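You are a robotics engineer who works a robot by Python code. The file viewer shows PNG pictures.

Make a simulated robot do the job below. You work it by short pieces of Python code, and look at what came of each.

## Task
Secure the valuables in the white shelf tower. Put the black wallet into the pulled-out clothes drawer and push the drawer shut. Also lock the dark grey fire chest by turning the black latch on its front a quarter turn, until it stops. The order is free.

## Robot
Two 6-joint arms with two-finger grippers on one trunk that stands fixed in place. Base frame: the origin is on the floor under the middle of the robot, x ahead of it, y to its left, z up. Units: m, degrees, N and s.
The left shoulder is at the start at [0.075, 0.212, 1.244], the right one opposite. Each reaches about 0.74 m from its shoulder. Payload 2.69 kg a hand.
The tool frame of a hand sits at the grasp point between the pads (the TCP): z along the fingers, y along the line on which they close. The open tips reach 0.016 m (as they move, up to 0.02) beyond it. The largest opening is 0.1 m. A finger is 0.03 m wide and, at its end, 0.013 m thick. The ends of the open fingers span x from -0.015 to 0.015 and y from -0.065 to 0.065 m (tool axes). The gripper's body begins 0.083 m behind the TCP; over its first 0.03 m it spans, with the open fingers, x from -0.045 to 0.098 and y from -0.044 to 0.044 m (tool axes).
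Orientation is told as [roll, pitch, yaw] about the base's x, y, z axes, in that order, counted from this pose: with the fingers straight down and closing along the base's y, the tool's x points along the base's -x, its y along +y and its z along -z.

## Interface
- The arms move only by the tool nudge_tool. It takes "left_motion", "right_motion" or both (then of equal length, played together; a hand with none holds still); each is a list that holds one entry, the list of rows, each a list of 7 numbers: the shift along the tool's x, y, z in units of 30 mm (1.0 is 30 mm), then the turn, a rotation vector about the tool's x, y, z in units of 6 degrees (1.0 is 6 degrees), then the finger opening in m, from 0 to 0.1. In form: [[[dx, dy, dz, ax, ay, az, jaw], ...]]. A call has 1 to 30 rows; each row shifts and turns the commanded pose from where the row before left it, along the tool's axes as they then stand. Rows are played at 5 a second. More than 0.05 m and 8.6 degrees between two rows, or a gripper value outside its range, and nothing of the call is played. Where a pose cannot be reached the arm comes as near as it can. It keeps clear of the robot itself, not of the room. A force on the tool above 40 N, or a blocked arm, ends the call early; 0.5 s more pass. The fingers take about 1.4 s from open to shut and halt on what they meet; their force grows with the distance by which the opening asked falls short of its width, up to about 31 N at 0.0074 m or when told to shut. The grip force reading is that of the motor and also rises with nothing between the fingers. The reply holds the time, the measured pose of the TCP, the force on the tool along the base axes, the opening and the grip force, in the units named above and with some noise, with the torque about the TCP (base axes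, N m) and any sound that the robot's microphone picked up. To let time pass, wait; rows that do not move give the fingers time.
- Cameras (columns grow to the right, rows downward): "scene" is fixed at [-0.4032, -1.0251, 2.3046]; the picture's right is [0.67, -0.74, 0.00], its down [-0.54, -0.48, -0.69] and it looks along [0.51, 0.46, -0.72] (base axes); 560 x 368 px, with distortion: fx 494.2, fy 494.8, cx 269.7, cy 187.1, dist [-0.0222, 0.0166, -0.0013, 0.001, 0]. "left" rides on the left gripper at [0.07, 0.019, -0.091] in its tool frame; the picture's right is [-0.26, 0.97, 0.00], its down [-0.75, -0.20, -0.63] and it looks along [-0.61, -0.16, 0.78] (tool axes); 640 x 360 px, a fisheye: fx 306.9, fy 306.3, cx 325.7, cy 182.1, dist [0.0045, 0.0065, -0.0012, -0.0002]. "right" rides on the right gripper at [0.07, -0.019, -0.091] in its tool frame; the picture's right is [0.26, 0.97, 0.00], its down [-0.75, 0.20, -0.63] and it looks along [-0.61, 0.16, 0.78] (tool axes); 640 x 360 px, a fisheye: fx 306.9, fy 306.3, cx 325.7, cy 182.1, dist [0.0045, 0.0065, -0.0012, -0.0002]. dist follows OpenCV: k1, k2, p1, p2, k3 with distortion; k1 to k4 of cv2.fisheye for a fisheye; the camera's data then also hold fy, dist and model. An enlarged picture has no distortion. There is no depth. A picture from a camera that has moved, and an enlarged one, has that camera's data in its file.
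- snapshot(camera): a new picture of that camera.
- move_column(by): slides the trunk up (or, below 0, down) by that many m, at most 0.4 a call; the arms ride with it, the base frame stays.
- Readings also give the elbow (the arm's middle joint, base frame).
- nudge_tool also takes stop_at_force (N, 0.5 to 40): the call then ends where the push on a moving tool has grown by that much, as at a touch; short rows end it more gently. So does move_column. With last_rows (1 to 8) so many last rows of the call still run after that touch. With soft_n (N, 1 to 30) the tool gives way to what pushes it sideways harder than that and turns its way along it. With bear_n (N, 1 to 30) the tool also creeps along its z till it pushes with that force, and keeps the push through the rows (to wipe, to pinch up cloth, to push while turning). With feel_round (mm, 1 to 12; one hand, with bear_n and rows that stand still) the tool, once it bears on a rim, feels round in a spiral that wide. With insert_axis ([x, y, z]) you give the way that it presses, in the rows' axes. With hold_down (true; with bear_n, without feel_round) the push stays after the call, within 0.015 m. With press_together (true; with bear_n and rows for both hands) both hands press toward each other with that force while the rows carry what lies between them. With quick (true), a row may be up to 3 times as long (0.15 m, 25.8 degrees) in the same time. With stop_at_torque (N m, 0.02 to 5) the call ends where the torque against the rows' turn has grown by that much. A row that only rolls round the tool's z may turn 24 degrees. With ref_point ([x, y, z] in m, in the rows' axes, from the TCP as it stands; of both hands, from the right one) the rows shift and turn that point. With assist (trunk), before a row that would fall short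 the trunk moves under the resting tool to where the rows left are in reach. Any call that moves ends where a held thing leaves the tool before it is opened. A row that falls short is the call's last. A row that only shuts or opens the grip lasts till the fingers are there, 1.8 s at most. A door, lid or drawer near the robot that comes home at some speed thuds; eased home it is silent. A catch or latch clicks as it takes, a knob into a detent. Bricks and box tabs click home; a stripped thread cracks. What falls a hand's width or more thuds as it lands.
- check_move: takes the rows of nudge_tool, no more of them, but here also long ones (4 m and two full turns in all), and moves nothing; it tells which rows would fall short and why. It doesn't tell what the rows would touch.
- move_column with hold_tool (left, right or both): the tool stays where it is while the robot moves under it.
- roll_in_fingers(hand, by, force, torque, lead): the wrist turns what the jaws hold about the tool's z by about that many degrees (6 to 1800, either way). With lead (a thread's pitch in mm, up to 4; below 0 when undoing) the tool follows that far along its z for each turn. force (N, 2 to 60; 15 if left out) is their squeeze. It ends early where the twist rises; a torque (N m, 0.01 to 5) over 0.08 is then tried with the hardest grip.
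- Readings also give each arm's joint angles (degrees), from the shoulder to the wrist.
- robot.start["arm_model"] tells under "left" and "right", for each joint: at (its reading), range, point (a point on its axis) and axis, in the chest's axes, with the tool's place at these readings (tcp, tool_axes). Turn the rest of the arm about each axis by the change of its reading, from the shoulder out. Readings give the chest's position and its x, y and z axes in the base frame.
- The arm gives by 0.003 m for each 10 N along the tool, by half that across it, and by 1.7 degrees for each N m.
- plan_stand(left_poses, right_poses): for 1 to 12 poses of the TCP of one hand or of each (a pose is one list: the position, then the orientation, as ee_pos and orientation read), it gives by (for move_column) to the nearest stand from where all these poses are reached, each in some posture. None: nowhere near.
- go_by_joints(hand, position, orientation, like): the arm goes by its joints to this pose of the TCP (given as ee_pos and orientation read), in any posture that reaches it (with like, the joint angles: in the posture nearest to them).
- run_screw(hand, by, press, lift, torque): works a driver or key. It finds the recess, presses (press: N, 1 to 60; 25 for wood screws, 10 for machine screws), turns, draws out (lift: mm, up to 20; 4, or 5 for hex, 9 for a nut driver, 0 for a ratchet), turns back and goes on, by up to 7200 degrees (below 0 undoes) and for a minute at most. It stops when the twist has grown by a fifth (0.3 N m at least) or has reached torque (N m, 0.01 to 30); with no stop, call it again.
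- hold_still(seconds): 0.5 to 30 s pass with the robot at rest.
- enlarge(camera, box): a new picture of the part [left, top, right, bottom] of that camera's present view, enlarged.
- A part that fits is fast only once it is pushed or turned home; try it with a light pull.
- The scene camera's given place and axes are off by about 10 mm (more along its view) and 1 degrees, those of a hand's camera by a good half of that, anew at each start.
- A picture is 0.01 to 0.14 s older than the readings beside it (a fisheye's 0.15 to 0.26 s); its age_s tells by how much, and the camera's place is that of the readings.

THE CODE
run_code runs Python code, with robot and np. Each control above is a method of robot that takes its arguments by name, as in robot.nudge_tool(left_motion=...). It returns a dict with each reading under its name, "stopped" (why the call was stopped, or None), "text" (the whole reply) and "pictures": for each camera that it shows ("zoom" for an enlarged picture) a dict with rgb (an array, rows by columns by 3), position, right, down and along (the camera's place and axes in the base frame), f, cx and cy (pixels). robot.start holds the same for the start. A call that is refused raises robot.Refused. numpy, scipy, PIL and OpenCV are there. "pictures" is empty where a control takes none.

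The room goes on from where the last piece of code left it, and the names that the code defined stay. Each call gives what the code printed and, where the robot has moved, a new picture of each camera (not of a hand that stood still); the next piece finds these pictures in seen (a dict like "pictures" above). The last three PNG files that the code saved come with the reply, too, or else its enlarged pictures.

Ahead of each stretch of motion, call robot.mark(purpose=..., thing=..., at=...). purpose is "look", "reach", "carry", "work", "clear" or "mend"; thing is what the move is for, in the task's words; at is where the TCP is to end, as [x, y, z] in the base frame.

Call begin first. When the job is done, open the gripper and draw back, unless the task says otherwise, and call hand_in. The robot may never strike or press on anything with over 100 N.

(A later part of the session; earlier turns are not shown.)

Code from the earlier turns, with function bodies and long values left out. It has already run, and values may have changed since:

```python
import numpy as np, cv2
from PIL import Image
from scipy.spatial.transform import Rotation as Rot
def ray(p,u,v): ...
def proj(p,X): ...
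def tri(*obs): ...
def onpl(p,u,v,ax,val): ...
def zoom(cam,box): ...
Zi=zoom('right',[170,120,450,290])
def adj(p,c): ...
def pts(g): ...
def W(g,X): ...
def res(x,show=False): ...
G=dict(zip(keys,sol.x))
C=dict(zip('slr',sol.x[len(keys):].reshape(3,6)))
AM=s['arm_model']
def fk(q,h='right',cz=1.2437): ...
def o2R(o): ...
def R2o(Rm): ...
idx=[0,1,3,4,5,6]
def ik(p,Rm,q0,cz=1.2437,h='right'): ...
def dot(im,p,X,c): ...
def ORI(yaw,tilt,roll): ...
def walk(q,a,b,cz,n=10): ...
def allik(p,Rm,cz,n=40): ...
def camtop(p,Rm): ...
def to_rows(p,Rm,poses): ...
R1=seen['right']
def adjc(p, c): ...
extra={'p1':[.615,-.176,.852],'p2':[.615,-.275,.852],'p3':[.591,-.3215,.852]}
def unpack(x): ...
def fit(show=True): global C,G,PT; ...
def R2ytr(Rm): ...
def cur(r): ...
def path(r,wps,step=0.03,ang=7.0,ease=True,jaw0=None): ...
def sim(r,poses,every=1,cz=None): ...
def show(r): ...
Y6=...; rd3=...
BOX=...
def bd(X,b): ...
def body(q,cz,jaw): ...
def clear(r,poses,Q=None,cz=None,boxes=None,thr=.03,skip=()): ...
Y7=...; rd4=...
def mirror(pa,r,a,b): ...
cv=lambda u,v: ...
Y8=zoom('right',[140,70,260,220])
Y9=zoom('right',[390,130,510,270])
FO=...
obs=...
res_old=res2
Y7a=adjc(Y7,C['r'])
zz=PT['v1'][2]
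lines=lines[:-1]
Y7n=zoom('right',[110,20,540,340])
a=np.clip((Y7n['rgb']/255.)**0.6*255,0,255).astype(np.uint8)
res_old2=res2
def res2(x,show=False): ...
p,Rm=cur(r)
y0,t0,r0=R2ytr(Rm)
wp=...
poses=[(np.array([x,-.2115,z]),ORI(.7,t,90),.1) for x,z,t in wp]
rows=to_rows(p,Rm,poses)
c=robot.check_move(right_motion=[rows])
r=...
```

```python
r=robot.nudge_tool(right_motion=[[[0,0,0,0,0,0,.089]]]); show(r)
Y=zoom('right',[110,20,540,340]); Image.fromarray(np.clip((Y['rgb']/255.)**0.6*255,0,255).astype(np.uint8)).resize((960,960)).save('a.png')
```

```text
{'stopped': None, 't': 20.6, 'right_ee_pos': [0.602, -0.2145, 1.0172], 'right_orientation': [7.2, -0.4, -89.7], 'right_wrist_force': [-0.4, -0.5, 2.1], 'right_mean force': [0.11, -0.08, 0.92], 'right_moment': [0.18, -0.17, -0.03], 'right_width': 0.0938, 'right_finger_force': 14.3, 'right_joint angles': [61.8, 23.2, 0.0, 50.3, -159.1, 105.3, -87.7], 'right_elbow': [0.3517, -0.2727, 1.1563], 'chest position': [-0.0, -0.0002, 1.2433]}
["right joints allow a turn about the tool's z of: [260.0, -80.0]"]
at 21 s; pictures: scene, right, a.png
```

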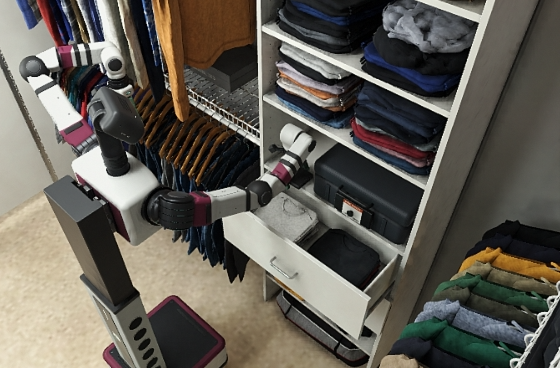

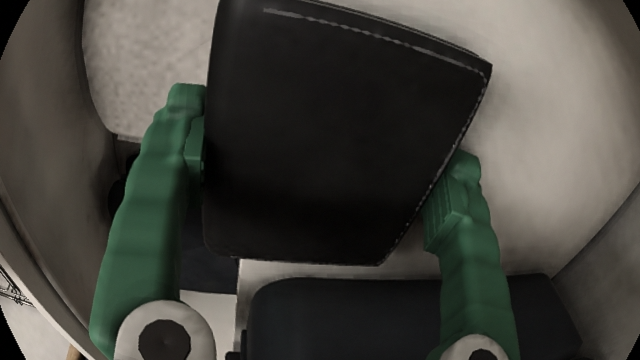

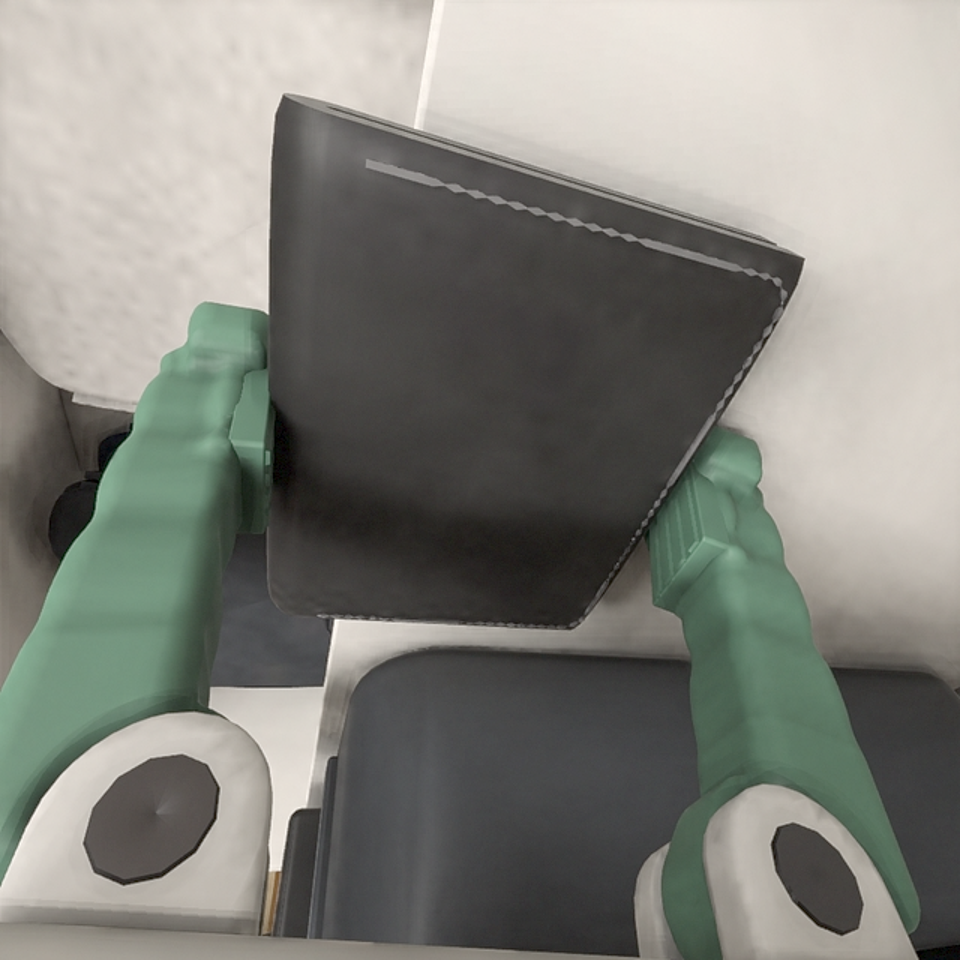

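```python
BOX['shelf']=[[.574,.90],[-.70,-.08],[.985,1.005]]; BOX['dfront']=[[.353,.37],[-.713,-.068],[.75,1.005]]
J=.089
for (x,y,yaw,t) in ((.485,-.235,0,4),(.49,-.235,0,7),(.485,-.25,0,2)):
    rows,poses=path(r,[[.598,-.2145,1.034,0,7,90,J],[.545,-.219,1.042,0,7,90,J],[.495,-.226,1.02,yaw,6,90,J],[x,y,.96,yaw,t,90,J],[x,y,.872,yaw,t,90,J]],step=.025,jaw0=J)
    for cz in (1.2433,1.30):
        print(x,y,t,cz); Q=sim(r,poses,100,cz); clear(r,poses,Q,cz,skip=('wallet',))
```

```text
0.485 -0.235 4 1.2433
0 [ 0.6   -0.214  1.028] [  62.   24.    0.   51. -158.  107.  -87.] 0.0 elb [ 0.353 -0.273  1.16 ] wr [ 0.575 -0.214  1.232] lnk [ 0.58  -0.306  1.232]
13 [ 0.485 -0.235  0.872] [  29.   21.    0.   80. -158.  104.  -85.] 0.0 elb [ 0.244 -0.302  1.026] wr [ 0.471 -0.235  1.076] lnk [ 0.479 -0.327  1.077]
{('fing', 'shelf'): (0.0085, 5), ('wrist', 'upper'): (0.0211, 1), ('fore', 'upper'): (0.0284, 1), ('fore', 'dfront'): (-0.0126, 13), ('fing', 'pile'): (-0.002, 13), ('cam', 'dsideL'): (0.027, 13)}
0.485 -0.235 4 1.3
0 [ 0.6   -0.214  1.028] [  58.   22.    0.   48. -160.   99.  -88.] 0.0 elb [ 0.344 -0.269  1.192] wr [ 0.575 -0.214  1.232] lnk [ 0.578 -0.306  1.232]
13 [ 0.485 -0.235  0.872] [  27.   19.    0.   70. -161.   93.  -88.] 0.0 elb [ 0.236 -0.29   1.073] wr [ 0.471 -0.235  1.076] lnk [ 0.473 -0.327  1.077]
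{('fing', 'shelf'): (0.0117, 0), ('wrist', 'upper'): (0.0215, 1), ('fore', 'upper'): (0.0278, 1), ('fing', 'pile'): (-0.002, 13), ('cam', 'dsideL'): (0.027, 13), ('fore', 'dfront'): (0.0138, 13)}
0.49 -0.235 7 1.2433
0 [ 0.6   -0.214  1.028] [  62.   24.    0.   51. -158.  107.  -87.] 0.0 elb [ 0.353 -0.273  1.16 ] wr [ 0.575 -0.214  1.232] lnk [ 0.58  -0.306  1.232]
13 [ 0.49  -0.235  0.872] [  28.   22.    0.   81. -158.  102.  -85.] 0.0 elb [ 0.239 -0.303  1.023] wr [ 0.465 -0.235  1.075] lnk [ 0.473 -0.327  1.076]
{('fing', 'shelf'): (0.0087, 5), ('wrist', 'upper'): (0.0211, 1), ('fore', 'upper'): (0.0284, 1), ('fore', 'dfront'): (-0.0125, 13), ('fing', 'pile'): (-0.005, 13), ('cam', 'dsideL'): (0.027, 13)}
0.49 -0.235 7 1.3
0 [ 0.6   -0.214  1.028] [  58.   22.    0.   48. -160.   99.  -88.] 0.0 elb [ 0.344 -0.269  1.192] wr [ 0.575 -0.214  1.232] lnk [ 0.578 -0.306  1.232]
13 [ 0.49  -0.235  0.872] [  26.   19.    0.   72. -162.   91.  -88.] 0.0 elb [ 0.23  -0.291  1.069] wr [ 0.465 -0.235  1.075] lnk [ 0.468 -0.327  1.076]
{('fing', 'shelf'): (0.0117, 0), ('wrist', 'upper'): (0.0215, 1), ('fore', 'upper'): (0.0278, 1), ('fing', 'pile'): (-0.005, 13), ('cam', 'dsideL'): (0.027, 13), ('fore', 'dfront'): (0.0127, 13)}
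0.485 -0.25 2 1.2433
0 [ 0.6   -0.214  1.028] [  62.   24.    0.   51. -158.  107.  -87.] 0.0 elb [ 0.353 -0.273  1.16 ] wr [ 0.575 -0.214  1.232] lnk [ 0.58  -0.306  1.233]
13 [ 0.485 -0.25   0.872] [  31.   24.    0.   76. -156.  105.  -86.] 0.0 elb [ 0.249 -0.311  1.034] wr [ 0.478 -0.25   1.077] lnk [ 0.484 -0.342  1.077]
{('fing', 'shelf'): (0.0091, 5), ('wrist', 'upper'): (0.021, 1), ('fore', 'upper'): (0.0285, 1), ('fore', 'dfront'): (-0.01, 13), ('fing', 'pile'): (-0.0, 13)}
0.485 -0.25 2 1.3
0 [ 0.6   -0.214  1.028] [  58.   22.    0.   48. -160.   99.  -88.] 0.0 elb [ 0.344 -0.269  1.192] wr [ 0.575 -0.214  1.232] lnk [ 0.578 -0.306  1.232]
13 [ 0.485 -0.25   0.872] [  29.   21.    0.   67. -160.   94.  -90.] 0.0 elb [ 0.241 -0.299  1.08 ] wr [ 0.478 -0.25   1.077] lnk [ 0.478 -0.342  1.077]
{('fing', 'shelf'): (0.0119, 0), ('wrist', 'upper'): (0.0215, 1), ('fore', 'upper'): (0.0279, 1), ('fing', 'pile'): (-0.0, 13), ('fore', 'dfront'): (0.0175, 13)}
at 21 s; pictures: none, as the robot has not moved
```

```python
Zn=zoom('scene',[300,220,390,300])
def br(a,g=.45): return np.clip((a/255.)**g*255,0,255).astype(np.uint8)
Image.fromarray(br(Zn['rgb'])).resize((1120,738)).save('a.png')
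Image.fromarray(br(R1['rgb'][190:360,210:410])).resize((1000,850),Image.BICUBIC).save('b.png')
Image.fromarray(br(Zi['rgb'][140:320,70:250])).resize((900,900),Image.BICUBIC).save('c.png')
```

```text
at 21 s; pictures: a.png, b.png, c.png
```

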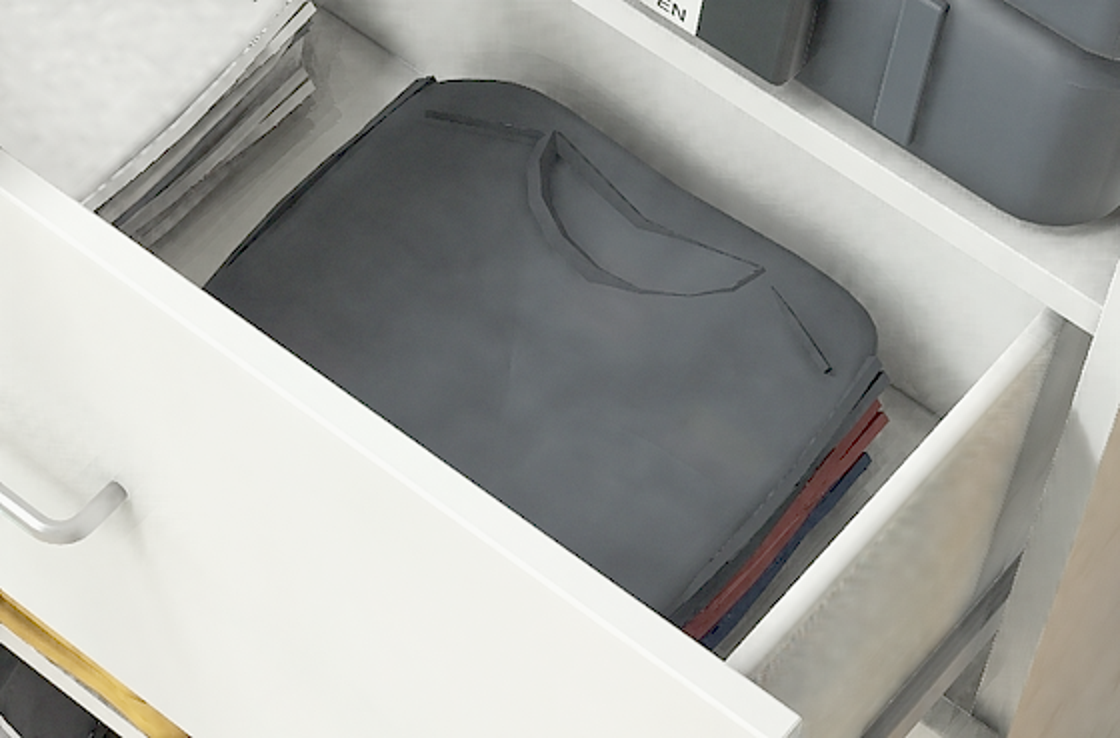

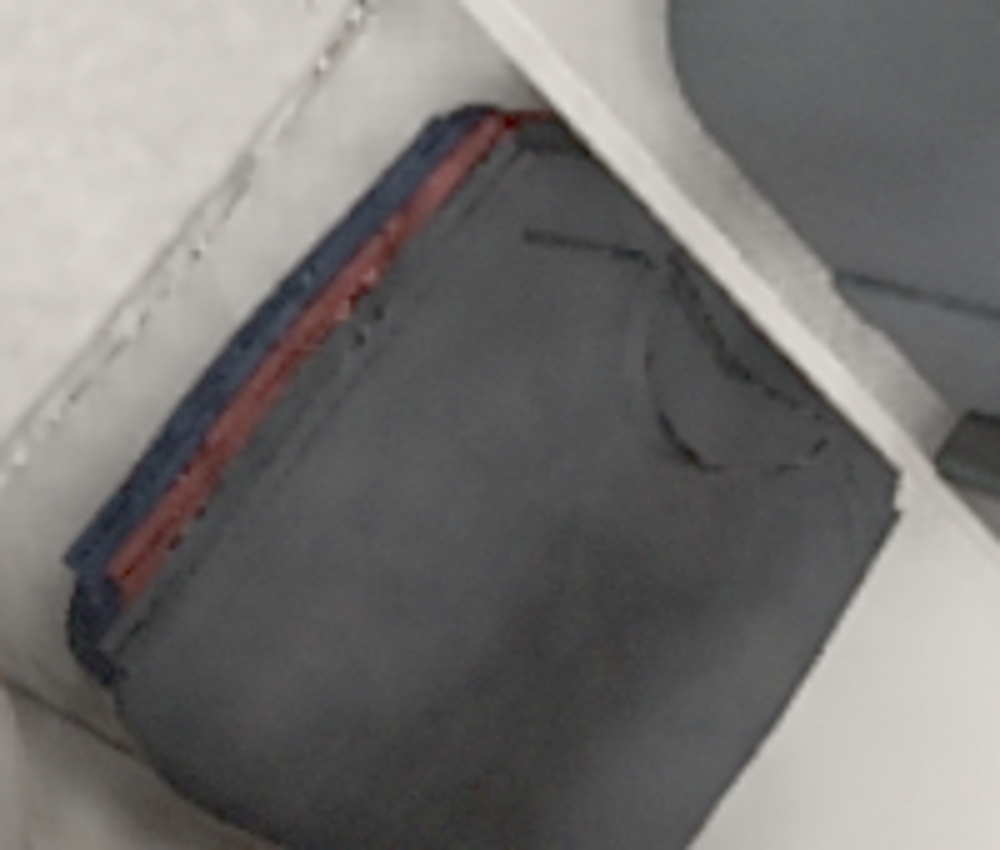

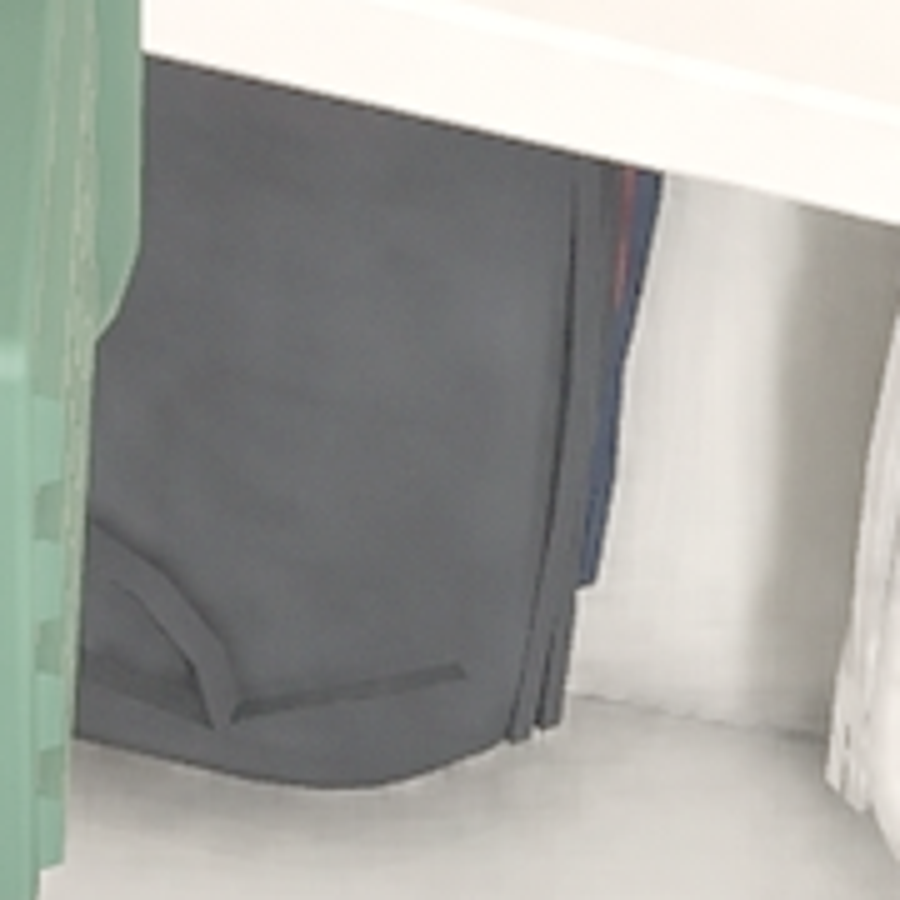

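```python
Zna=adjc(Zn,C['s']);R1a=adjc(R1,C['r']);Zia=adjc(Zi,C['r'])
a=tri((Zna,427/2,115/2),(R1a,210+526/5-.4,190+237/5-.4),(Zia,70+462/5,140+672/5)); b=tri((Zna,556/2,131/2),(Zia,70+220/5,140+728/5)); print(a,b)
zp=b[0][2]
print('left edge',onpl(R1a,210+120/5,190+660/5,2,zp-.005),onpl(R1a,210+520/5,190+150/5,2,zp-.005),'right',onpl(Zna,875/2,360/2,2,zp-.005),onpl(Zna,670/2,610/2,2,zp-.005),'front',onpl(R1a,210+250/5,190+840/5,2,zp-.008))
BOX['pile2']=[[.385,.63],[-.64,-.41],[.76,zp]]
for (x,y,yaw,t) in ((.478,-.47,0,5),(.478,-.49,0,7),(.475,-.50,-10,7)):
    rows,poses=path(r,[[.598,-.2145,1.034,0,7,90,J],[.54,-.225,1.044,0,7,90,J],[.485,-.30,1.04,yaw,7,90-yaw*0,J],[x,y+.04,.99,yaw,t,90+yaw,J],[x,y,.93,yaw,t,90+yaw,J],[x,y,zp+.02,yaw,t,90+yaw,J]],step=.025,jaw0=J)
    Q=sim(r,poses,5); clear(r,poses,Q,skip=('wallet',))
    print(robot.check_move(right_motion=[rows])['text'])
```

```text
(array([ 0.587 , -0.4067,  0.8552]), [0.0006, 0.0017, 0.0012]) (array([ 0.6132, -0.452 ,  0.8583]), [0.0002, 0.0002])
left edge [ 0.4226 -0.3885  0.8533] [ 0.6031 -0.3885  0.8533] right [ 0.6093 -0.6077  0.8533] [ 0.4644 -0.6147  0.8533] front [ 0.3954 -0.461   0.8503]
0 [ 0.6   -0.214  1.029] [  62.   24.    0.   51. -158.  107.  -87.] 0.0 elb [ 0.353 -0.273  1.16 ] wr [ 0.575 -0.214  1.232] lnk [ 0.58  -0.306  1.233]
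5 [ 0.502 -0.26   1.043] [  41.   39.    0.   88. -135.  115.  -76.] 23.6 elb [ 0.28  -0.365  1.105] wr [ 0.463 -0.284  1.235] lnk [ 0.486 -0.373  1.232]
10 [ 0.48  -0.373  1.021] [  37.   52.    0.   80. -130.  112.  -88.] 0.0 elb [ 0.245 -0.418  1.129] wr [ 0.458 -0.373  1.225] lnk [ 0.462 -0.464  1.225]
15 [ 0.478 -0.465  0.95 ] [  32.   55.    0.   58. -131.   96. -107.] 0.0 elb [ 0.225 -0.431  1.128] wr [ 0.46  -0.465  1.154] lnk [ 0.434 -0.553  1.152]
19 [ 0.478 -0.47   0.878] [  31.   49.    0.   47. -135.   84. -113.] 0.0 elb [ 0.229 -0.414  1.104] wr [ 0.46  -0.47   1.083] lnk [ 0.425 -0.555  1.079]
{('fing', 'shelf'): (0.0125, 0), ('wrist', 'upper'): (0.0201, 1), ('fore', 'upper'): (0.0282, 1), ('fing', 'pile2'): (-0.002, 19)}
right hand would fall short: row 3, 4, 5, 6, 7 (row 3: joint 5 at its end (1 is at the shoulder); short by 0.015 m and 0.0 degrees; another posture of the arm reaches the last pose; with assist the robot looks for a place from which the rows are in reach)
0 [ 0.6   -0.214  1.029] [  62.   24.    0.   51. -158.  107.  -87.] 0.0 elb [ 0.353 -0.273  1.16 ] wr [ 0.575 -0.214  1.232] lnk [ 0.58  -0.306  1.233]
5 [ 0.502 -0.259  1.043] [  42.   38.    0.   88. -135.  115.  -76.] 23.8 elb [ 0.281 -0.364  1.105] wr [ 0.464 -0.283  1.235] lnk [ 0.487 -0.372  1.232]
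10 [ 0.48  -0.371  1.026] [  36.   52.    0.   81. -129.  112.  -87.] 0.0 elb [ 0.244 -0.42   1.13 ] wr [ 0.455 -0.371  1.229] lnk [ 0.46  -0.463  1.23 ]
15 [ 0.478 -0.472  0.969] [  32.   57.    0.   59. -128.   96. -106.] 0.0 elb [ 0.219 -0.44   1.137] wr [ 0.453 -0.472  1.172] lnk [ 0.427 -0.56   1.169]
20 [ 0.478 -0.49   0.878] [  31.   51.    0.   43. -132.   81. -117.] 0.0 elb [ 0.226 -0.42   1.11 ] wr [ 0.453 -0.49   1.082] lnk [ 0.412 -0.572  1.077]
{('fing', 'shelf'): (0.0124, 0), ('wrist', 'upper'): (0.0201, 1), ('fore', 'upper'): (0.0281, 1), ('fing', 'plate'): (0.0287, 11), ('fing', 'pile2'): (-0.004, 20)}
right hand would fall short: row 3, 4, 5, 6, 7, 21 (row 3: joint 5 at its end (1 is at the shoulder); short by 0.014 m and 0.0 degrees; another posture of the arm reaches the last pose; with assist the robot looks for a place from which the rows are in reach)
0 [ 0.6   -0.214  1.029] [  62.   24.    0.   51. -158.  107.  -87.] 0.0 elb [ 0.353 -0.273  1.16 ] wr [ 0.575 -0.214  1.233] lnk [ 0.58  -0.306  1.233]
5 [ 0.501 -0.262  1.043] [  41.   39.    0.   89. -135.  115.  -70.] 24.8 elb [ 0.279 -0.366  1.104] wr [ 0.462 -0.284  1.235] lnk [ 0.485 -0.373  1.233]
10 [ 0.478 -0.376  1.026] [  36.   53.    0.   81. -130.  112.  -81.] 0.0 elb [ 0.242 -0.422  1.131] wr [ 0.453 -0.372  1.229] lnk [ 0.458 -0.464  1.232]
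15 [ 0.475 -0.481  0.971] [  32.   58.    0.   59. -128.   95. -107.] 0.0 elb [ 0.217 -0.442  1.139] wr [ 0.45  -0.477  1.174] lnk [ 0.424 -0.565  1.173]
20 [ 0.475 -0.5    0.878] [  31.   51.    0.   42. -133.   80. -117.] 0.0 elb [ 0.225 -0.422  1.112] wr [ 0.45  -0.496  1.082] lnk [ 0.408 -0.577  1.078]
{('fing', 'shelf'): (0.0126, 0), ('wrist', 'upper'): (0.02, 1), ('fore', 'upper'): (0.0283, 1), ('fing', 'pile2'): (-0.0042, 20)}
right hand would fall short: row 3, 4, 5, 6, 7, 17, 18, 19, 20 (row 3: joint 5 at its end (1 is at the shoulder); short by 0.016 m and 0.0 degrees; another posture of the arm reaches the last pose; with assist the robot looks for a place from which the rows are in reach)
at 21 s; pictures: scene
```

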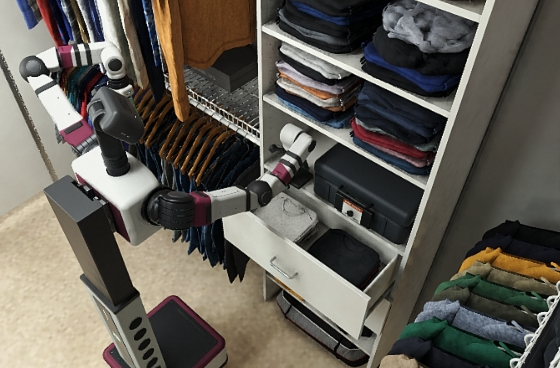

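```python
BOX['knob']=[[.546,.57],[-.506,-.474],[1.04,1.071]]
wps=[[.597,-.2145,1.034,0,9,90,J],[.55,-.22,1.041,0,15,90,J],[.495,-.26,1.03,0,16,90,J],[.478,-.36,.98,0,9,90,J],[.474,-.445,.93,0,6,90,J],[.474,-.468,.895,0,5,90,J]]
rows,poses=path(r,wps,step=.026,jaw0=J)
Q=sim(r,poses,2); clear(r,[(a,b,.112) for a,b,c in poses],Q,skip=('wallet',))
print(robot.check_move(right_motion=[rows])['text'],len(rows))
```

```text
0 [ 0.6   -0.214  1.029] [  61.   24.    0.   54. -158.  107.  -87.] 0.0 elb [ 0.35  -0.275  1.155] wr [ 0.571 -0.214  1.232] lnk [ 0.576 -0.306  1.233]
2 [ 0.557 -0.219  1.041] [  50.   27.    0.   81. -153.  115.  -79.] 0.1 elb [ 0.32  -0.304  1.111] wr [ 0.505 -0.219  1.239] lnk [ 0.521 -0.309  1.243]
4 [ 0.514 -0.238  1.037] [  41.   33.    0.   94. -143.  115.  -74.] 8.4 elb [ 0.286 -0.342  1.09 ] wr [ 0.455 -0.247  1.23 ] lnk [ 0.479 -0.335  1.234]
6 [ 0.49  -0.275  1.024] [  36.   39.    0.   97. -138.  115.  -74.] 0.0 elb [ 0.261 -0.373  1.09 ] wr [ 0.435 -0.275  1.222] lnk [ 0.46  -0.364  1.228]
8 [ 0.482 -0.317  1.004] [  33.   45.    0.   92. -134.  110.  -79.] 0.0 elb [ 0.242 -0.397  1.095] wr [ 0.439 -0.317  1.204] lnk [ 0.456 -0.407  1.208]
10 [ 0.478 -0.358  0.981] [  31.   48.    0.   84. -132.  106.  -86.] 0.0 elb [ 0.228 -0.412  1.101] wr [ 0.446 -0.358  1.183] lnk [ 0.453 -0.45   1.184]
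12 [ 0.475 -0.4    0.96 ] [  29.   51.    0.   75. -131.  101.  -93.] 0.0 elb [ 0.218 -0.424  1.107] wr [ 0.449 -0.4    1.163] lnk [ 0.444 -0.492  1.162]
14 [ 0.474 -0.44   0.934] [  29.   53.    0.   64. -131.   95. -102.] 0.0 elb [ 0.215 -0.428  1.11 ] wr [ 0.452 -0.44   1.138] lnk [ 0.433 -0.53   1.136]
16 [ 0.474 -0.464  0.902] [  29.   51.    0.   54. -133.   89. -109.] 0.0 elb [ 0.22  -0.423  1.108] wr [ 0.455 -0.464  1.107] lnk [ 0.426 -0.551  1.104]
17 [ 0.474 -0.468  0.895] [  30.   51.    0.   51. -133.   88. -110.] 0.0 elb [ 0.222 -0.421  1.107] wr [ 0.456 -0.468  1.099] lnk [ 0.424 -0.554  1.096]
{('fing', 'shelf'): (0.0149, 0), ('wrist', 'upper'): (0.0286, 1), ('fing', 'plate'): (0.0293, 11), ('fing', 'dfront'): (0.0291, 14), ('fing', 'pile2'): (0.0137, 17)}
right hand would fall short: row 4, 5 (row 4: joint 5 at its end (1 is at the shoulder); short by 0.02 m and 1.0 degrees; another posture of the arm reaches the last pose; with assist the robot looks for a place from which the rows are in reach) 18
at 21 s; pictures: scene
```

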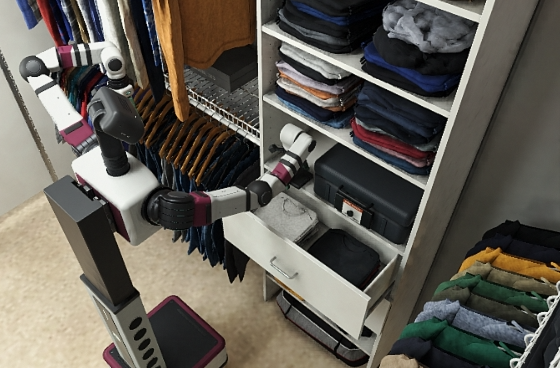

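```python
pg,Rg=cur(r)
WP=np.array([[x,y,z] for x in np.linspace(.555,.65,12) for y in(-.268,-.156) for z in(1.004,1.022)]); WT=(WP-pg)@Rg
wps=[[.597,-.2145,1.033,0,10,90,J],[.555,-.22,1.035,0,19,90,J],[.50,-.255,1.018,0,23,90,J],[.48,-.35,.972,0,13,90,J],[.474,-.44,.928,0,7,90,J],[.474,-.468,.895,0,5,90,J]]
rows,poses=path(r,wps,step=.026,jaw0=J)
Q=sim(r,poses,2); clear(r,[(a,b,.112) for a,b,c in poses],Q,skip=('wallet',))
print([round(float(min(bd(p+WT@Rm.T,BOX[k]).min() for k in('shelf','dfront','chest','knob','plate'))),3) for p,Rm,j in poses], max(q[5] for q in Q))
print(robot.check_move(right_motion=[rows])['text'],len(rows))
```

```text
0 [ 0.6   -0.214  1.029] [  61.   24.    0.   55. -158.  107.  -86.] 0.0 elb [ 0.349 -0.276  1.152] wr [ 0.568 -0.214  1.232] lnk [ 0.574 -0.306  1.233]
2 [ 0.555 -0.22   1.035] [  46.   27.    0.   86. -153.  112.  -78.] 0.0 elb [ 0.308 -0.31   1.096] wr [ 0.488 -0.22   1.229] lnk [ 0.506 -0.31   1.235]
4 [ 0.512 -0.241  1.025] [  37.   33.    0.  101. -146.  112.  -73.] 0.0 elb [ 0.269 -0.346  1.074] wr [ 0.433 -0.241  1.214] lnk [ 0.458 -0.329  1.225]
6 [ 0.491 -0.28   1.006] [  31.   40.    0.  102. -139.  107.  -74.] 0.0 elb [ 0.238 -0.383  1.075] wr [ 0.417 -0.28   1.197] lnk [ 0.441 -0.369  1.206]
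8 [ 0.483 -0.324  0.985] [  28.   45.    0.   93. -134.  104.  -79.] 0.0 elb [ 0.224 -0.404  1.085] wr [ 0.427 -0.324  1.182] lnk [ 0.444 -0.414  1.187]
10 [ 0.478 -0.368  0.964] [  27.   49.    0.   84. -132.  100.  -87.] 0.0 elb [ 0.214 -0.418  1.095] wr [ 0.437 -0.368  1.165] lnk [ 0.442 -0.46   1.166]
12 [ 0.475 -0.413  0.944] [  27.   52.    0.   73. -130.   96.  -95.] 0.0 elb [ 0.209 -0.427  1.103] wr [ 0.444 -0.413  1.147] lnk [ 0.435 -0.505  1.146]
14 [ 0.474 -0.453  0.916] [  28.   52.    0.   60. -132.   91. -105.] 0.0 elb [ 0.215 -0.426  1.107] wr [ 0.452 -0.453  1.12 ] lnk [ 0.428 -0.541  1.117]
16 [ 0.474 -0.468  0.895] [  30.   51.    0.   51. -133.   88. -110.] 0.0 elb [ 0.222 -0.421  1.107] wr [ 0.456 -0.468  1.099] lnk [ 0.424 -0.554  1.096]
{('fing', 'shelf'): (0.0155, 6), ('fing', 'chest'): (0.0289, 6), ('fing', 'dfront'): (0.0281, 12), ('fing', 'pile2'): (0.0137, 16)}
[0.01, 0.016, 0.02, 0.022, 0.023, 0.028, 0.033, 0.038, 0.042, 0.046, 0.05, 0.055, 0.057, 0.057, 0.056, 0.056, 0.056] 112.96173807615266
every row is in reach 17
at 21 s; pictures: scene
```

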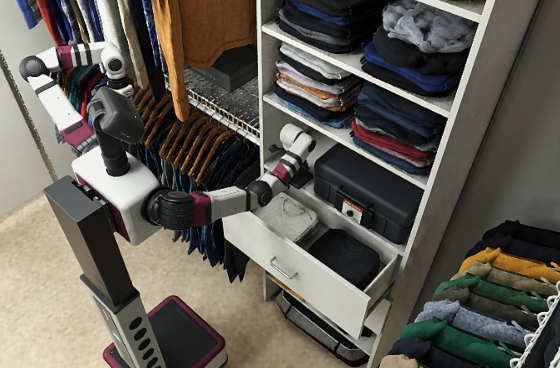

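```python
robot.mark(purpose='carry',thing='black wallet',at=[.474,-.468,.878])
r=robot.nudge_tool(right_motion=[rows]); show(r); rd5=r
Ya=zoom('scene',[280,170,400,290]); Image.fromarray(br(Ya['rgb'],.6)).resize((1120,738)).save('a.png')
```

```text
{'stopped': None, 't': 24.4, 'right_ee_pos': [0.4758, -0.4678, 0.894], 'right_orientation': [5.0, 0.1, -89.8], 'right_wrist_force': [0.0, 0.0, -1.7], 'right_moment': [0.01, -0.04, -0.01], 'right_width': 0.0938, 'right_finger_force': 14.3, 'right_joint angles': [30.0, 50.7, 0.0, 51.0, -133.4, 87.7, -110.8], 'right_elbow': [0.222, -0.4214, 1.1109], 'chest position': [0.0004, -0.0004, 1.2433]}
["right joints allow a turn about the tool's z of: [280.0, -60.0]"]
at 24 s; pictures: scene, right, a.png
```

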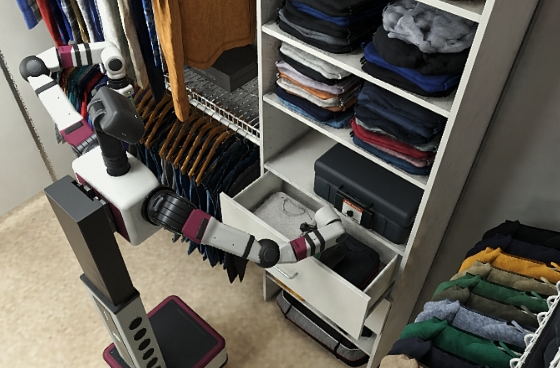

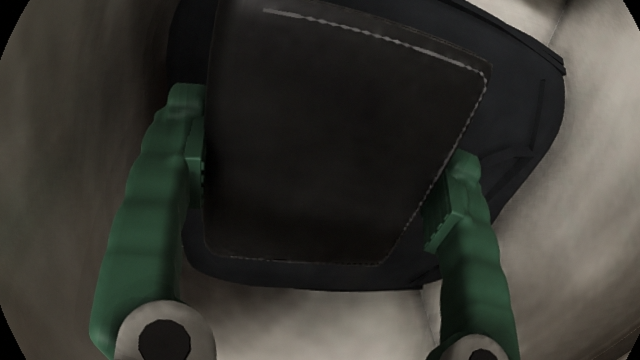

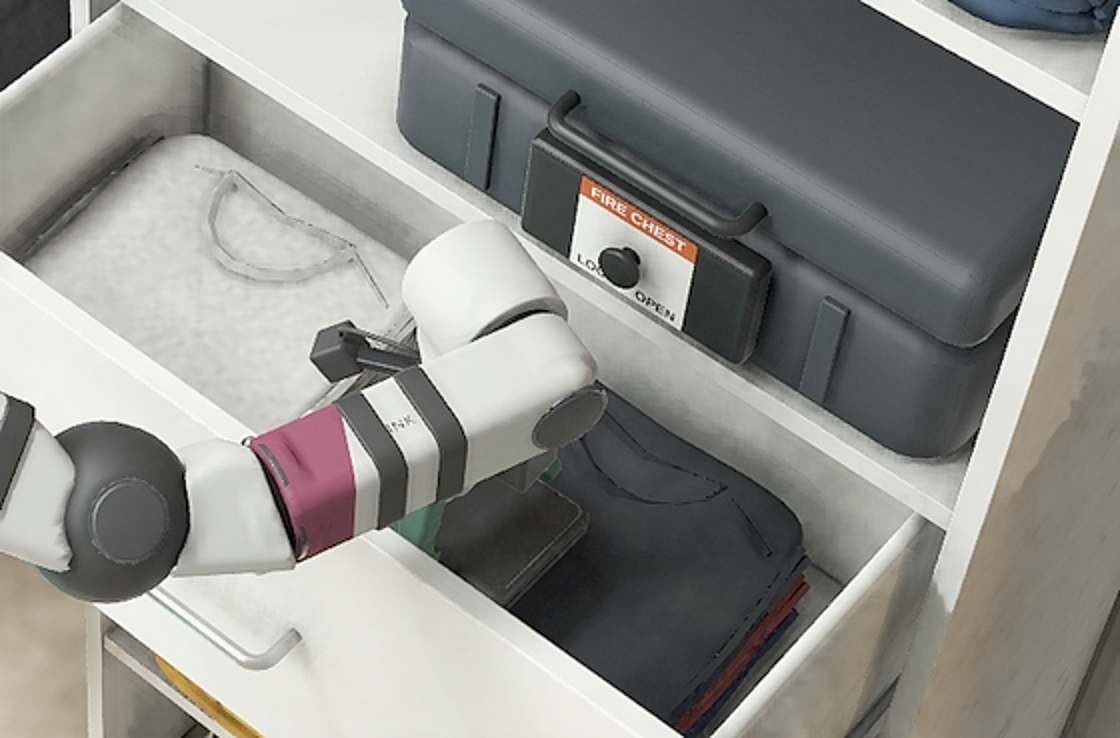

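```python
p,Rm=cur(r); y0,t0,r0=R2ytr(Rm)
dz=np.cumsum([.004,.004,.003]+[.002]*14)
poses=[(p-[0,0,d],ORI(y0,t0-min(1.5,d*150),r0),J) for d in dz]
rows=to_rows(p,Rm,poses)
c=robot.check_move(right_motion=[rows]); print(c['text'])
r=robot.nudge_tool(right_motion=[rows],stop_at_force=2.5); show(r)
```

```text
every row is in reach
{'stopped': "stopped in row 10 (right hand): the force on the tool changed by as much as was asked; the commanded pose now lies on the row's line, as far along as the tool got", 't': 27.0, 'right_ee_pos': [0.4735, -0.4684, 0.874], 'right_orientation': [3.4, -0.3, -89.7], 'right_wrist_force': [0.8, 0.0, -1.1], 'right_moment': [0.02, 0.0, -0.01], 'right_width': 0.0938, 'right_finger_force': 15.0, 'right_joint angles': [31.3, 48.5, 0.0, 45.8, -136.3, 85.6, -113.0], 'right_elbow': [0.2325, -0.4129, 1.1045], 'chest position': [0.0005, -0.0004, 1.2433]}
["right joints allow a turn about the tool's z of: [280.0, -60.0]", "stopped in row 10 (right hand): the force on the tool changed by as much as was asked; the commanded pose now lies on the row's line, as far along as the tool got"]
at 27 s; pictures: scene, right
```

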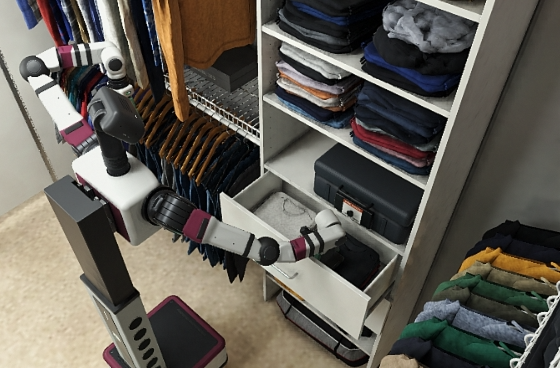

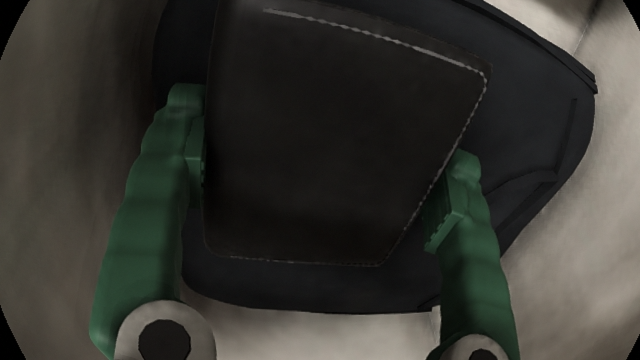

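```python
def smin(q,cz):
    p,Rm,P,A=fk(q,cz=cz); Jm=np.array([np.r_[np.cross(A[i],p-P[i])/.2,A[i]] for i in idx]).T
    return np.linalg.svd(Jm)[1][-1]
def walk(q,a,b,cz,n=12):
    a=np.array(a,float);b=np.array(b,float); m=9; em=0
    for t in np.linspace(0,1,n+1)[1:]:
        w=a+(b-a)*t; q,e=ik(w[:3],ORI(*w[3:6]),q,cz); m=min(m,smin(q,cz)); em=max(em,e)
    _,_,P,A=fk(q,cz=cz)
    print(b,'q',q.round(0),'err',round(em,1),'smin',round(m,3),'elb',P[3].round(3),'lnk',(P[5]-.092*A[5]).round(3))
    return q
for cz in (1.2433,1.15):
    q=np.array(r['right_joint angles']); a=[.4735,-.468,.874,0,3.4,90]
    for b in ([.465,-.46,.96,0,6,90],[.42,-.45,1.05,0,20,90],[.33,-.44,1.04,0,32,90],[.325,-.44,.97,0,35,90],[.535,-.44,.97,0,50,90],[.49,-.48,1.03,0,75,90],[.50,-.49,1.056,0,90,90],[.545,-.49,1.056,0,90,90],[.545,-.49,1.056,0,90,180]):
        q=walk(q,a,b,cz); a=b
    print()
for cz in (1.2433,1.15):
    for q in allik([.545,-.49,1.056],ORI(0,90,135),cz,40):
        _,_,P,A=fk(q,cz=cz); print(cz,'q',q.round(0),round(smin(q,cz),3),'elb',P[3].round(3),'ax6',A[5].round(2))
```

```text
[ 0.465 -0.46   0.96   0.     6.    90.   ] q [  29.   57.    0.   65. -127.   97. -103.] err 0.0 smin 0.311 elb [ 0.209 -0.441  1.128] lnk [ 0.423 -0.55   1.162]
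[ 0.42 -0.45  1.05  0.   20.   90.  ] q [  9.  82.   0.  91. -99.  79. -86.] err 0.0 smin 0.26 elb [ 0.119 -0.496  1.211] lnk [ 0.356 -0.542  1.245]
[ 0.33 -0.44  1.04  0.   32.   90.  ] q [ -28.  117.    0.  116. -107.   34.  -45.] err 48.7 smin 0.0 elb [ 0.108 -0.474  1.357] lnk [ 0.318 -0.46   1.236]
[ 0.325 -0.44   0.97   0.    35.    90.   ] q [ -46.  121.    0.  122. -164.   17.   10.] err 45.0 smin 0.0 elb [ 0.126 -0.469  1.359] lnk [ 0.286 -0.421  1.186]
[ 0.535 -0.44   0.97   0.    50.    90.   ] q [  10.   57.    0.   79. -118.   44.  -98.] err 0.0 smin 0.026 elb [ 0.14  -0.45   1.094] lnk [ 0.37  -0.531  1.092]
[ 0.49 -0.48  1.03  0.   75.   90.  ] q [ -10.   59.    0.   87.  -61.    7. -151.] err 0.0 smin 0.086 elb [ 0.055 -0.46   1.096] lnk [ 0.271 -0.525  1.006]
[ 0.5   -0.49   1.056  0.    90.    90.   ] q [  -8.   55.    0.   90.  -43.   -1. -172.] err 25.5 smin 0.048 elb [ 0.065 -0.447  1.075] lnk [ 0.29  -0.483  0.995]
[ 0.545 -0.49   1.056  0.    90.    90.   ] q [   3.   50.    0.   79.  -48.    6. -172.] err 24.7 smin 0.052 elb [ 0.109 -0.433  1.06 ] lnk [ 0.334 -0.49   0.989]
[  0.545  -0.49    1.056   0.     90.    180.   ] q [   2.   45.    0.   81.  -11.    6. -124.] err 15.8 smin 0.088 elb [ 0.109 -0.417  1.043] lnk [ 0.34  -0.438  0.98 ]

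[ 0.465 -0.46   0.96   0.     6.    90.   ] q [  37.   64.    0.   68. -122.  108. -100.] err 0.0 smin 0.352 elb [ 0.221 -0.453  1.081] lnk [ 0.428 -0.551  1.162]
[ 0.42 -0.45  1.05  0.   20.   90.  ] q [ 19.  91.   0.  88. -90.  89. -86.] err 0.0 smin 0.18 elb [ 0.129 -0.495  1.168] lnk [ 0.356 -0.542  1.245]
[ 0.33 -0.44  1.04  0.   32.   90.  ] q [  2. 109.   0. 104. -83.  74. -72.] err 70.9 smin 0.0 elb [ 0.098 -0.484  1.245] lnk [ 0.341 -0.484  1.25 ]
[ 0.325 -0.44   0.97   0.    35.    90.   ] q [ -34.  136.    0.  134. -149.   37.   15.] err 71.6 smin 0.0 elb [ 0.16  -0.422  1.323] lnk [ 0.307 -0.342  1.149]
[ 0.535 -0.44   0.97   0.    50.    90.   ] q [-58. 147.   0.  88. -74. -23. -53.] err 54.9 smin 0.0 elb [ 0.224 -0.399  1.296] lnk [ 0.38  -0.507  1.144]
[ 0.49 -0.48  1.03  0.   75.   90.  ] q [-54. 127.   0.  91. -76. -40. -69.] err 17.1 smin 0.141 elb [ 0.151 -0.457  1.272] lnk [ 0.3   -0.566  1.114]
[ 0.5   -0.49   1.056  0.    90.    90.   ] q [-66. 134.   0.  86. -65. -64. -69.] err 1.5 smin 0.215 elb [ 0.182 -0.446  1.263] lnk [ 0.295 -0.575  1.091]
[ 0.545 -0.49   1.056  0.    90.    90.   ] q [-66. 141.   0.  81. -61. -58. -64.] err 14.4 smin 0.267 elb [ 0.21  -0.425  1.27 ] lnk [ 0.337 -0.565  1.117]
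[  0.545  -0.49    1.056   0.     90.    180.   ] q [-66. 141.   0.  81. -61. -58.  26.] err 14.4 smin 0.332 elb [ 0.21  -0.425  1.27 ] lnk [ 0.337 -0.565  1.117]

1.2433 q [   2.   45.    0.   81.  -11.    6. -169.] 0.088 elb [ 0.109 -0.417  1.043] ax6 [ 0.   -0.56  0.83]
1.2433 q [  1.  46.   0.  90.  23.  -2. 158.] 0.068 elb [ 0.104 -0.421  1.046] ax6 [ 0.   -0.92  0.39]
1.15 q [   1.   59.    0.   97.    6.   -8. -172.] 0.113 elb [ 0.103 -0.459  1.004] ax6 [-0.  -0.6  0.8]
1.15 q [   2.   61.    0.   86.  -37.    2. -127.] 0.074 elb [ 0.106 -0.463  1.012] ax6 [0.   0.13 0.99]
at 27 s; pictures: none, as the robot has not moved
```

```python
def jac(q,cz=1.2433):
    p,Rm,P,A=fk(q,cz=cz); return np.array([np.r_[np.cross(A[i],p-P[i])/.2,A[i]] for i in idx]).T
def ikf(p,Rm,q,cz=1.2433,it=25):
    q=np.array(q,float)
    for _ in range(it):
        a,b,P,A=fk(q,cz=cz); e=np.r_[(p-a)/.2,Rot.from_matrix(Rm@b.T).as_rotvec()]
        if np.linalg.norm(e)<1e-4: break
        Jm=np.array([np.r_[np.cross(A[i],a-P[i])/.2,A[i]] for i in idx]).T
        d=np.linalg.solve(Jm.T@Jm+1e-4*np.eye(6),Jm.T@e); d*=min(1,.3/np.abs(d).max()); q[idx]+=np.degrees(d)
    return q,np.linalg.norm(e)
RG=np.array(AM['right']['range'])
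def marg(q): return min(min(q[i]-RG[i,0],RG[i,1]-q[i]) for i in idx)
qn=np.array(r['right_joint angles']); print('det now',np.linalg.det(jac(qn)))
for qq in ([2,45,0,81,-11,6,-124],[1,46,0,90,23,-2,158],[10,57,0,79,-118,44,-98]): print(qq,np.linalg.det(jac(np.array(qq,float))))
def track(q,wl,cz,n=8,verbose=False):
    m=9;mm=99
    for a,b in zip(wl[:-1],wl[1:]):
        a=np.array(a,float);b=np.array(b,float)
        for t in np.linspace(0,1,n+1)[1:]:
            w=a+(b-a)*t; q2,e=ikf(w[:3],ORI(*w[3:6]),q,cz)
            if e>1e-3 or np.abs(q2-q).max()>35: return None
            q=q2; m=min(m,np.linalg.svd(jac(q,cz))[1][-1]); mm=min(mm,marg(q))
        if verbose: print('   ',b,q.round(0),round(m,3))
    return q,m,mm
for cz in (1.2433,1.33):
  for y in (-.28,-.34,-.40,-.46):
    for tilt in (10,20,30):
      for yaw in (0,-25):
        o=track(qn,[[.4735,-.468,.874,0,3.4,90],[.465,-.46,.96,0,6,90],[.42,(y-.46)/2,1.04,yaw/2,tilt*.6+6,90+yaw/2],[.33,y,1.035,yaw,tilt,90+yaw],[.325,y,.975,yaw,tilt,90+yaw]],cz,5)
        if o: print(cz,y,tilt,yaw,o[0].round(0),round(o[1],3),round(o[2]))
```

```text
det now 2.6542251939848525
[2, 45, 0, 81, -11, 6, -124] 0.34263062346357764
[1, 46, 0, 90, 23, -2, 158] -0.32088420165934944
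[10, 57, 0, 79, -118, 44, -98] 1.693200611203951
1.2433 -0.28 10 0 [  10.   52.    0.  129. -122.  113.  -55.] 0.268 -3
1.2433 -0.28 10 -25 [  12.   47.    0.  130. -128.  121.  -57.] 0.283 -12
1.2433 -0.28 20 0 [   3.   57.    0.  136. -126.  100.  -52.] 0.214 7
1.2433 -0.28 20 -25 [   8.   46.    0.  139. -137.  119.  -56.] 0.247 -11
1.2433 -0.28 30 0 [  -5.   61.    0.  142. -133.   87.  -47.] 0.179 0
1.2433 -0.28 30 -25 [   3.   44.    0.  147. -149.  116.  -59.] 0.221 -11
1.2433 -0.34 10 0 [   1.   70.    0.  121. -112.   93.  -61.] 0.199 15
1.2433 -0.34 10 -25 [   4.   65.    0.  123. -117.  101.  -60.] 0.225 11
1.2433 -0.34 20 0 [  -8.   78.    0.  127. -115.   74.  -55.] 0.105 16
1.2433 -0.34 20 -25 [  -0.   68.    0.  131. -125.   95.  -54.] 0.185 12
1.2433 -0.34 30 -25 [  -5.   68.    0.  139. -136.   91.  -49.] 0.17 4
1.2433 -0.4 10 0 [  -9.   84.    0.  110. -102.   75.  -72.] 0.04 17
1.2433 -0.4 10 -25 [  -5.   80.    0.  113. -108.   82.  -69.] 0.126 16
1.33 -0.28 10 0 [  -1.   40.    0.  122. -140.  103.  -70.] 0.183 4
1.33 -0.28 10 -25 [   0.   36.    0.  123. -147.  109.  -72.] 0.183 -3
1.33 -0.28 20 0 [  -8.   42.    0.  127. -143.   91.  -69.] 0.183 11
1.33 -0.28 20 -25 [  -6.   33.    0.  131. -157.  104.  -73.] 0.183 0
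1.33 -0.28 30 0 [ -16.   42.    0.  131. -148.   78.  -68.] 0.183 6
1.33 -0.28 30 -25 [ -13.   29.    0.  136. -168.   96.  -77.] 0.183 -4
1.33 -0.34 10 0 [  -5.   54.    0.  114. -129.   90.  -73.] 0.183 22
1.33 -0.34 10 -25 [  -3.   51.    0.  116. -135.   96.  -72.] 0.183 14
1.33 -0.34 20 0 [ -13.   57.    0.  119. -131.   75.  -69.] 0.183 20
1.33 -0.34 20 -25 [  -9.   50.    0.  123. -143.   89.  -68.] 0.183 16
1.33 -0.34 30 0 [ -20.   59.    0.  122. -137.   61.  -65.] 0.183 15
1.33 -0.34 30 -25 [ -15.   48.    0.  129. -154.   83.  -66.] 0.183 8
1.33 -0.4 10 0 [  -9.   64.    0.  104. -119.   78.  -80.] 0.183 25
1.33 -0.4 10 -25 [  -7.   62.    0.  106. -125.   83.  -78.] 0.183 25
1.33 -0.4 20 0 [ -17.   68.    0.  108. -120.   61.  -77.] 0.183 25
1.33 -0.4 20 -25 [ -13.   63.    0.  114. -133.   74.  -71.] 0.183 25
1.33 -0.4 30 0 [ -25.   69.    0.  111. -125.   46.  -73.] 0.183 25
1.33 -0.4 30 -25 [ -19.   63.    0.  120. -144.   67.  -63.] 0.183 18
1.33 -0.46 10 0 [ -11.   70.    0.   91. -110.   70.  -92.] 0.183 25
1.33 -0.46 10 -25 [ -10.   69.    0.   94. -116.   73.  -88.] 0.183 25
1.33 -0.46 20 0 [ -20.   73.    0.   95. -107.   52.  -91.] 0.183 25
1.33 -0.46 20 -25 [ -17.   72.    0.  102. -122.   61.  -79.] 0.183 25
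1.33 -0.46 30 0 [ -28.   74.    0.   97. -106.   35.  -92.] 0.135 25
1.33 -0.46 30 -25 [ -23.   73.    0.  108. -134.   51.  -68.] 0.183 25
at 27 s; pictures: none, as the robot has not moved
```

```python
BOX['wallet']=[[.425,.522],[-.525,-.412],[.855,.878]]
wps=[[.4715,-.468,.91,0,4,90,.1],[.462,-.44,.975,0,8,100,.085],[.42,-.385,1.04,0,14,135,.055],[.355,-.345,1.045,0,18,168,.045],[.318,-.33,1.015,0,20,180,.045],[.318,-.33,.978,0,21,180,.045]]
rows,poses=path(r,wps,step=.03,ang=7.5,jaw0=.1)
rowsA=[[0,0,0,0,0,0,.1]]+rows
Q=sim(r,poses,2); clear(r,poses,Q); print(min(smin(q,1.2433) for q in Q))
print(robot.check_move(right_motion=[rowsA])['text'],len(rowsA))
wl=[[.318,-.33,.978,0,21,180],[.42,-.34,.975,0,36,180],[.534,-.35,.972,0,52,180],[.505,-.39,1.0,0,63,180],[.49,-.45,1.04,0,80,180],[.495,-.49,1.056,0,90,180],[.545,-.49,1.056,0,90,180],[.545,-.49,1.056,0,90,270]]
print(track(Q[-1],wl,1.2433,12,True))
long=to_rows(*cur(r),poses[1::2]+[poses[-1]]+[(np.array(w[:3]),ORI(*w[3:]),.045) for w in wl[1:]])
print(robot.check_move(right_motion=[long])['text'],len(long))
```

```text
0 [ 0.473 -0.468  0.888] [  31.   50.    0.   49. -135.   88. -112.] 0.0 elb [ 0.227 -0.417  1.107] wr [ 0.46  -0.468  1.093] lnk [ 0.427 -0.554  1.091]
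2 [ 0.468 -0.458  0.944] [  29.   55.    0.   63. -129.   95.  -99.] 0.0 elb [ 0.212 -0.436  1.12 ] wr [ 0.447 -0.458  1.148] lnk [ 0.425 -0.547  1.146]
4 [ 0.457 -0.43   0.992] [  26.   60.    0.   78. -122.   99.  -78.] 0.0 elb [ 0.194 -0.451  1.133] wr [ 0.424 -0.43   1.194] lnk [ 0.419 -0.522  1.193]
6 [ 0.441 -0.407  1.023] [  24.   64.    0.   89. -116.  100.  -55.] 0.0 elb [ 0.181 -0.463  1.147] wr [ 0.399 -0.407  1.224] lnk [ 0.408 -0.498  1.226]
8 [ 0.422 -0.387  1.039] [  21.   68.    0.   98. -111.   99.  -33.] 0.0 elb [ 0.166 -0.473  1.159] wr [ 0.373 -0.387  1.239] lnk [ 0.394 -0.476  1.244]
10 [ 0.398 -0.369  1.043] [  16.   73.    0.  107. -107.   95.  -11.] 0.0 elb [ 0.146 -0.483  1.172] wr [ 0.343 -0.369  1.24 ] lnk [ 0.375 -0.454  1.249]
12 [ 0.369 -0.352  1.045] [  10.   80.    0.  117. -103.   88.   12.] 0.0 elb [ 0.122 -0.494  1.2  ] wr [ 0.308 -0.352  1.241] lnk [ 0.351 -0.432  1.254]
14 [ 0.33  -0.334  1.032] [  -2.   91.    0.  128. -103.   73.   36.] 0.0 elb [ 0.094 -0.5    1.247] wr [ 0.262 -0.334  1.226] lnk [ 0.318 -0.405  1.245]
16 [ 0.318 -0.33   0.988] [  -8.   82.    0.  131. -114.   73.   40.] 0.0 elb [ 0.078 -0.498  1.199] wr [ 0.245 -0.33   1.18 ] lnk [ 0.3   -0.4    1.201]
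17 [ 0.318 -0.33   0.978] [  -9.   79.    0.  131. -117.   74.   39.] 0.0 elb [ 0.074 -0.495  1.185] wr [ 0.244 -0.33   1.169] lnk [ 0.298 -0.402  1.19 ]
{('fing', 'wallet'): (0.0007, 0), ('fing', 'pile2'): (0.0091, 0), ('fing', 'dfront'): (0.013, 10)}
0.1356188561444092
every row is in reach 19
    [  0.42   -0.34    0.975   0.     36.    180.   ] [   1.   63.    0.  118. -129.   70.   27.] 0.223
    [  0.534  -0.35    0.972   0.     52.    180.   ] [  11.   48.    0.   98. -139.   54.   11.] 0.223
    [  0.505  -0.39    1.      0.     63.    180.   ] [  -1.   60.    0.  102. -136.   34.   19.] 0.202
    [  0.49  -0.45   1.04   0.    80.   180.  ] [ -11.   74.    0.  105. -177.   12.   71.] 0.037
    [  0.495  -0.49    1.056   0.     90.    180.   ] [ -12.   69.    0.  105. -230.   12.  118.] 0.037
None
right hand would fall short: row 14, 15, 16, 17 (row 14: joint 4 at its end (1 is at the shoulder); short by 0.005 m and 1.0 degrees; another posture of the arm reaches the last pose; with assist the robot looks for a place from which the rows are in reach) 17
at 27 s; pictures: scene
```

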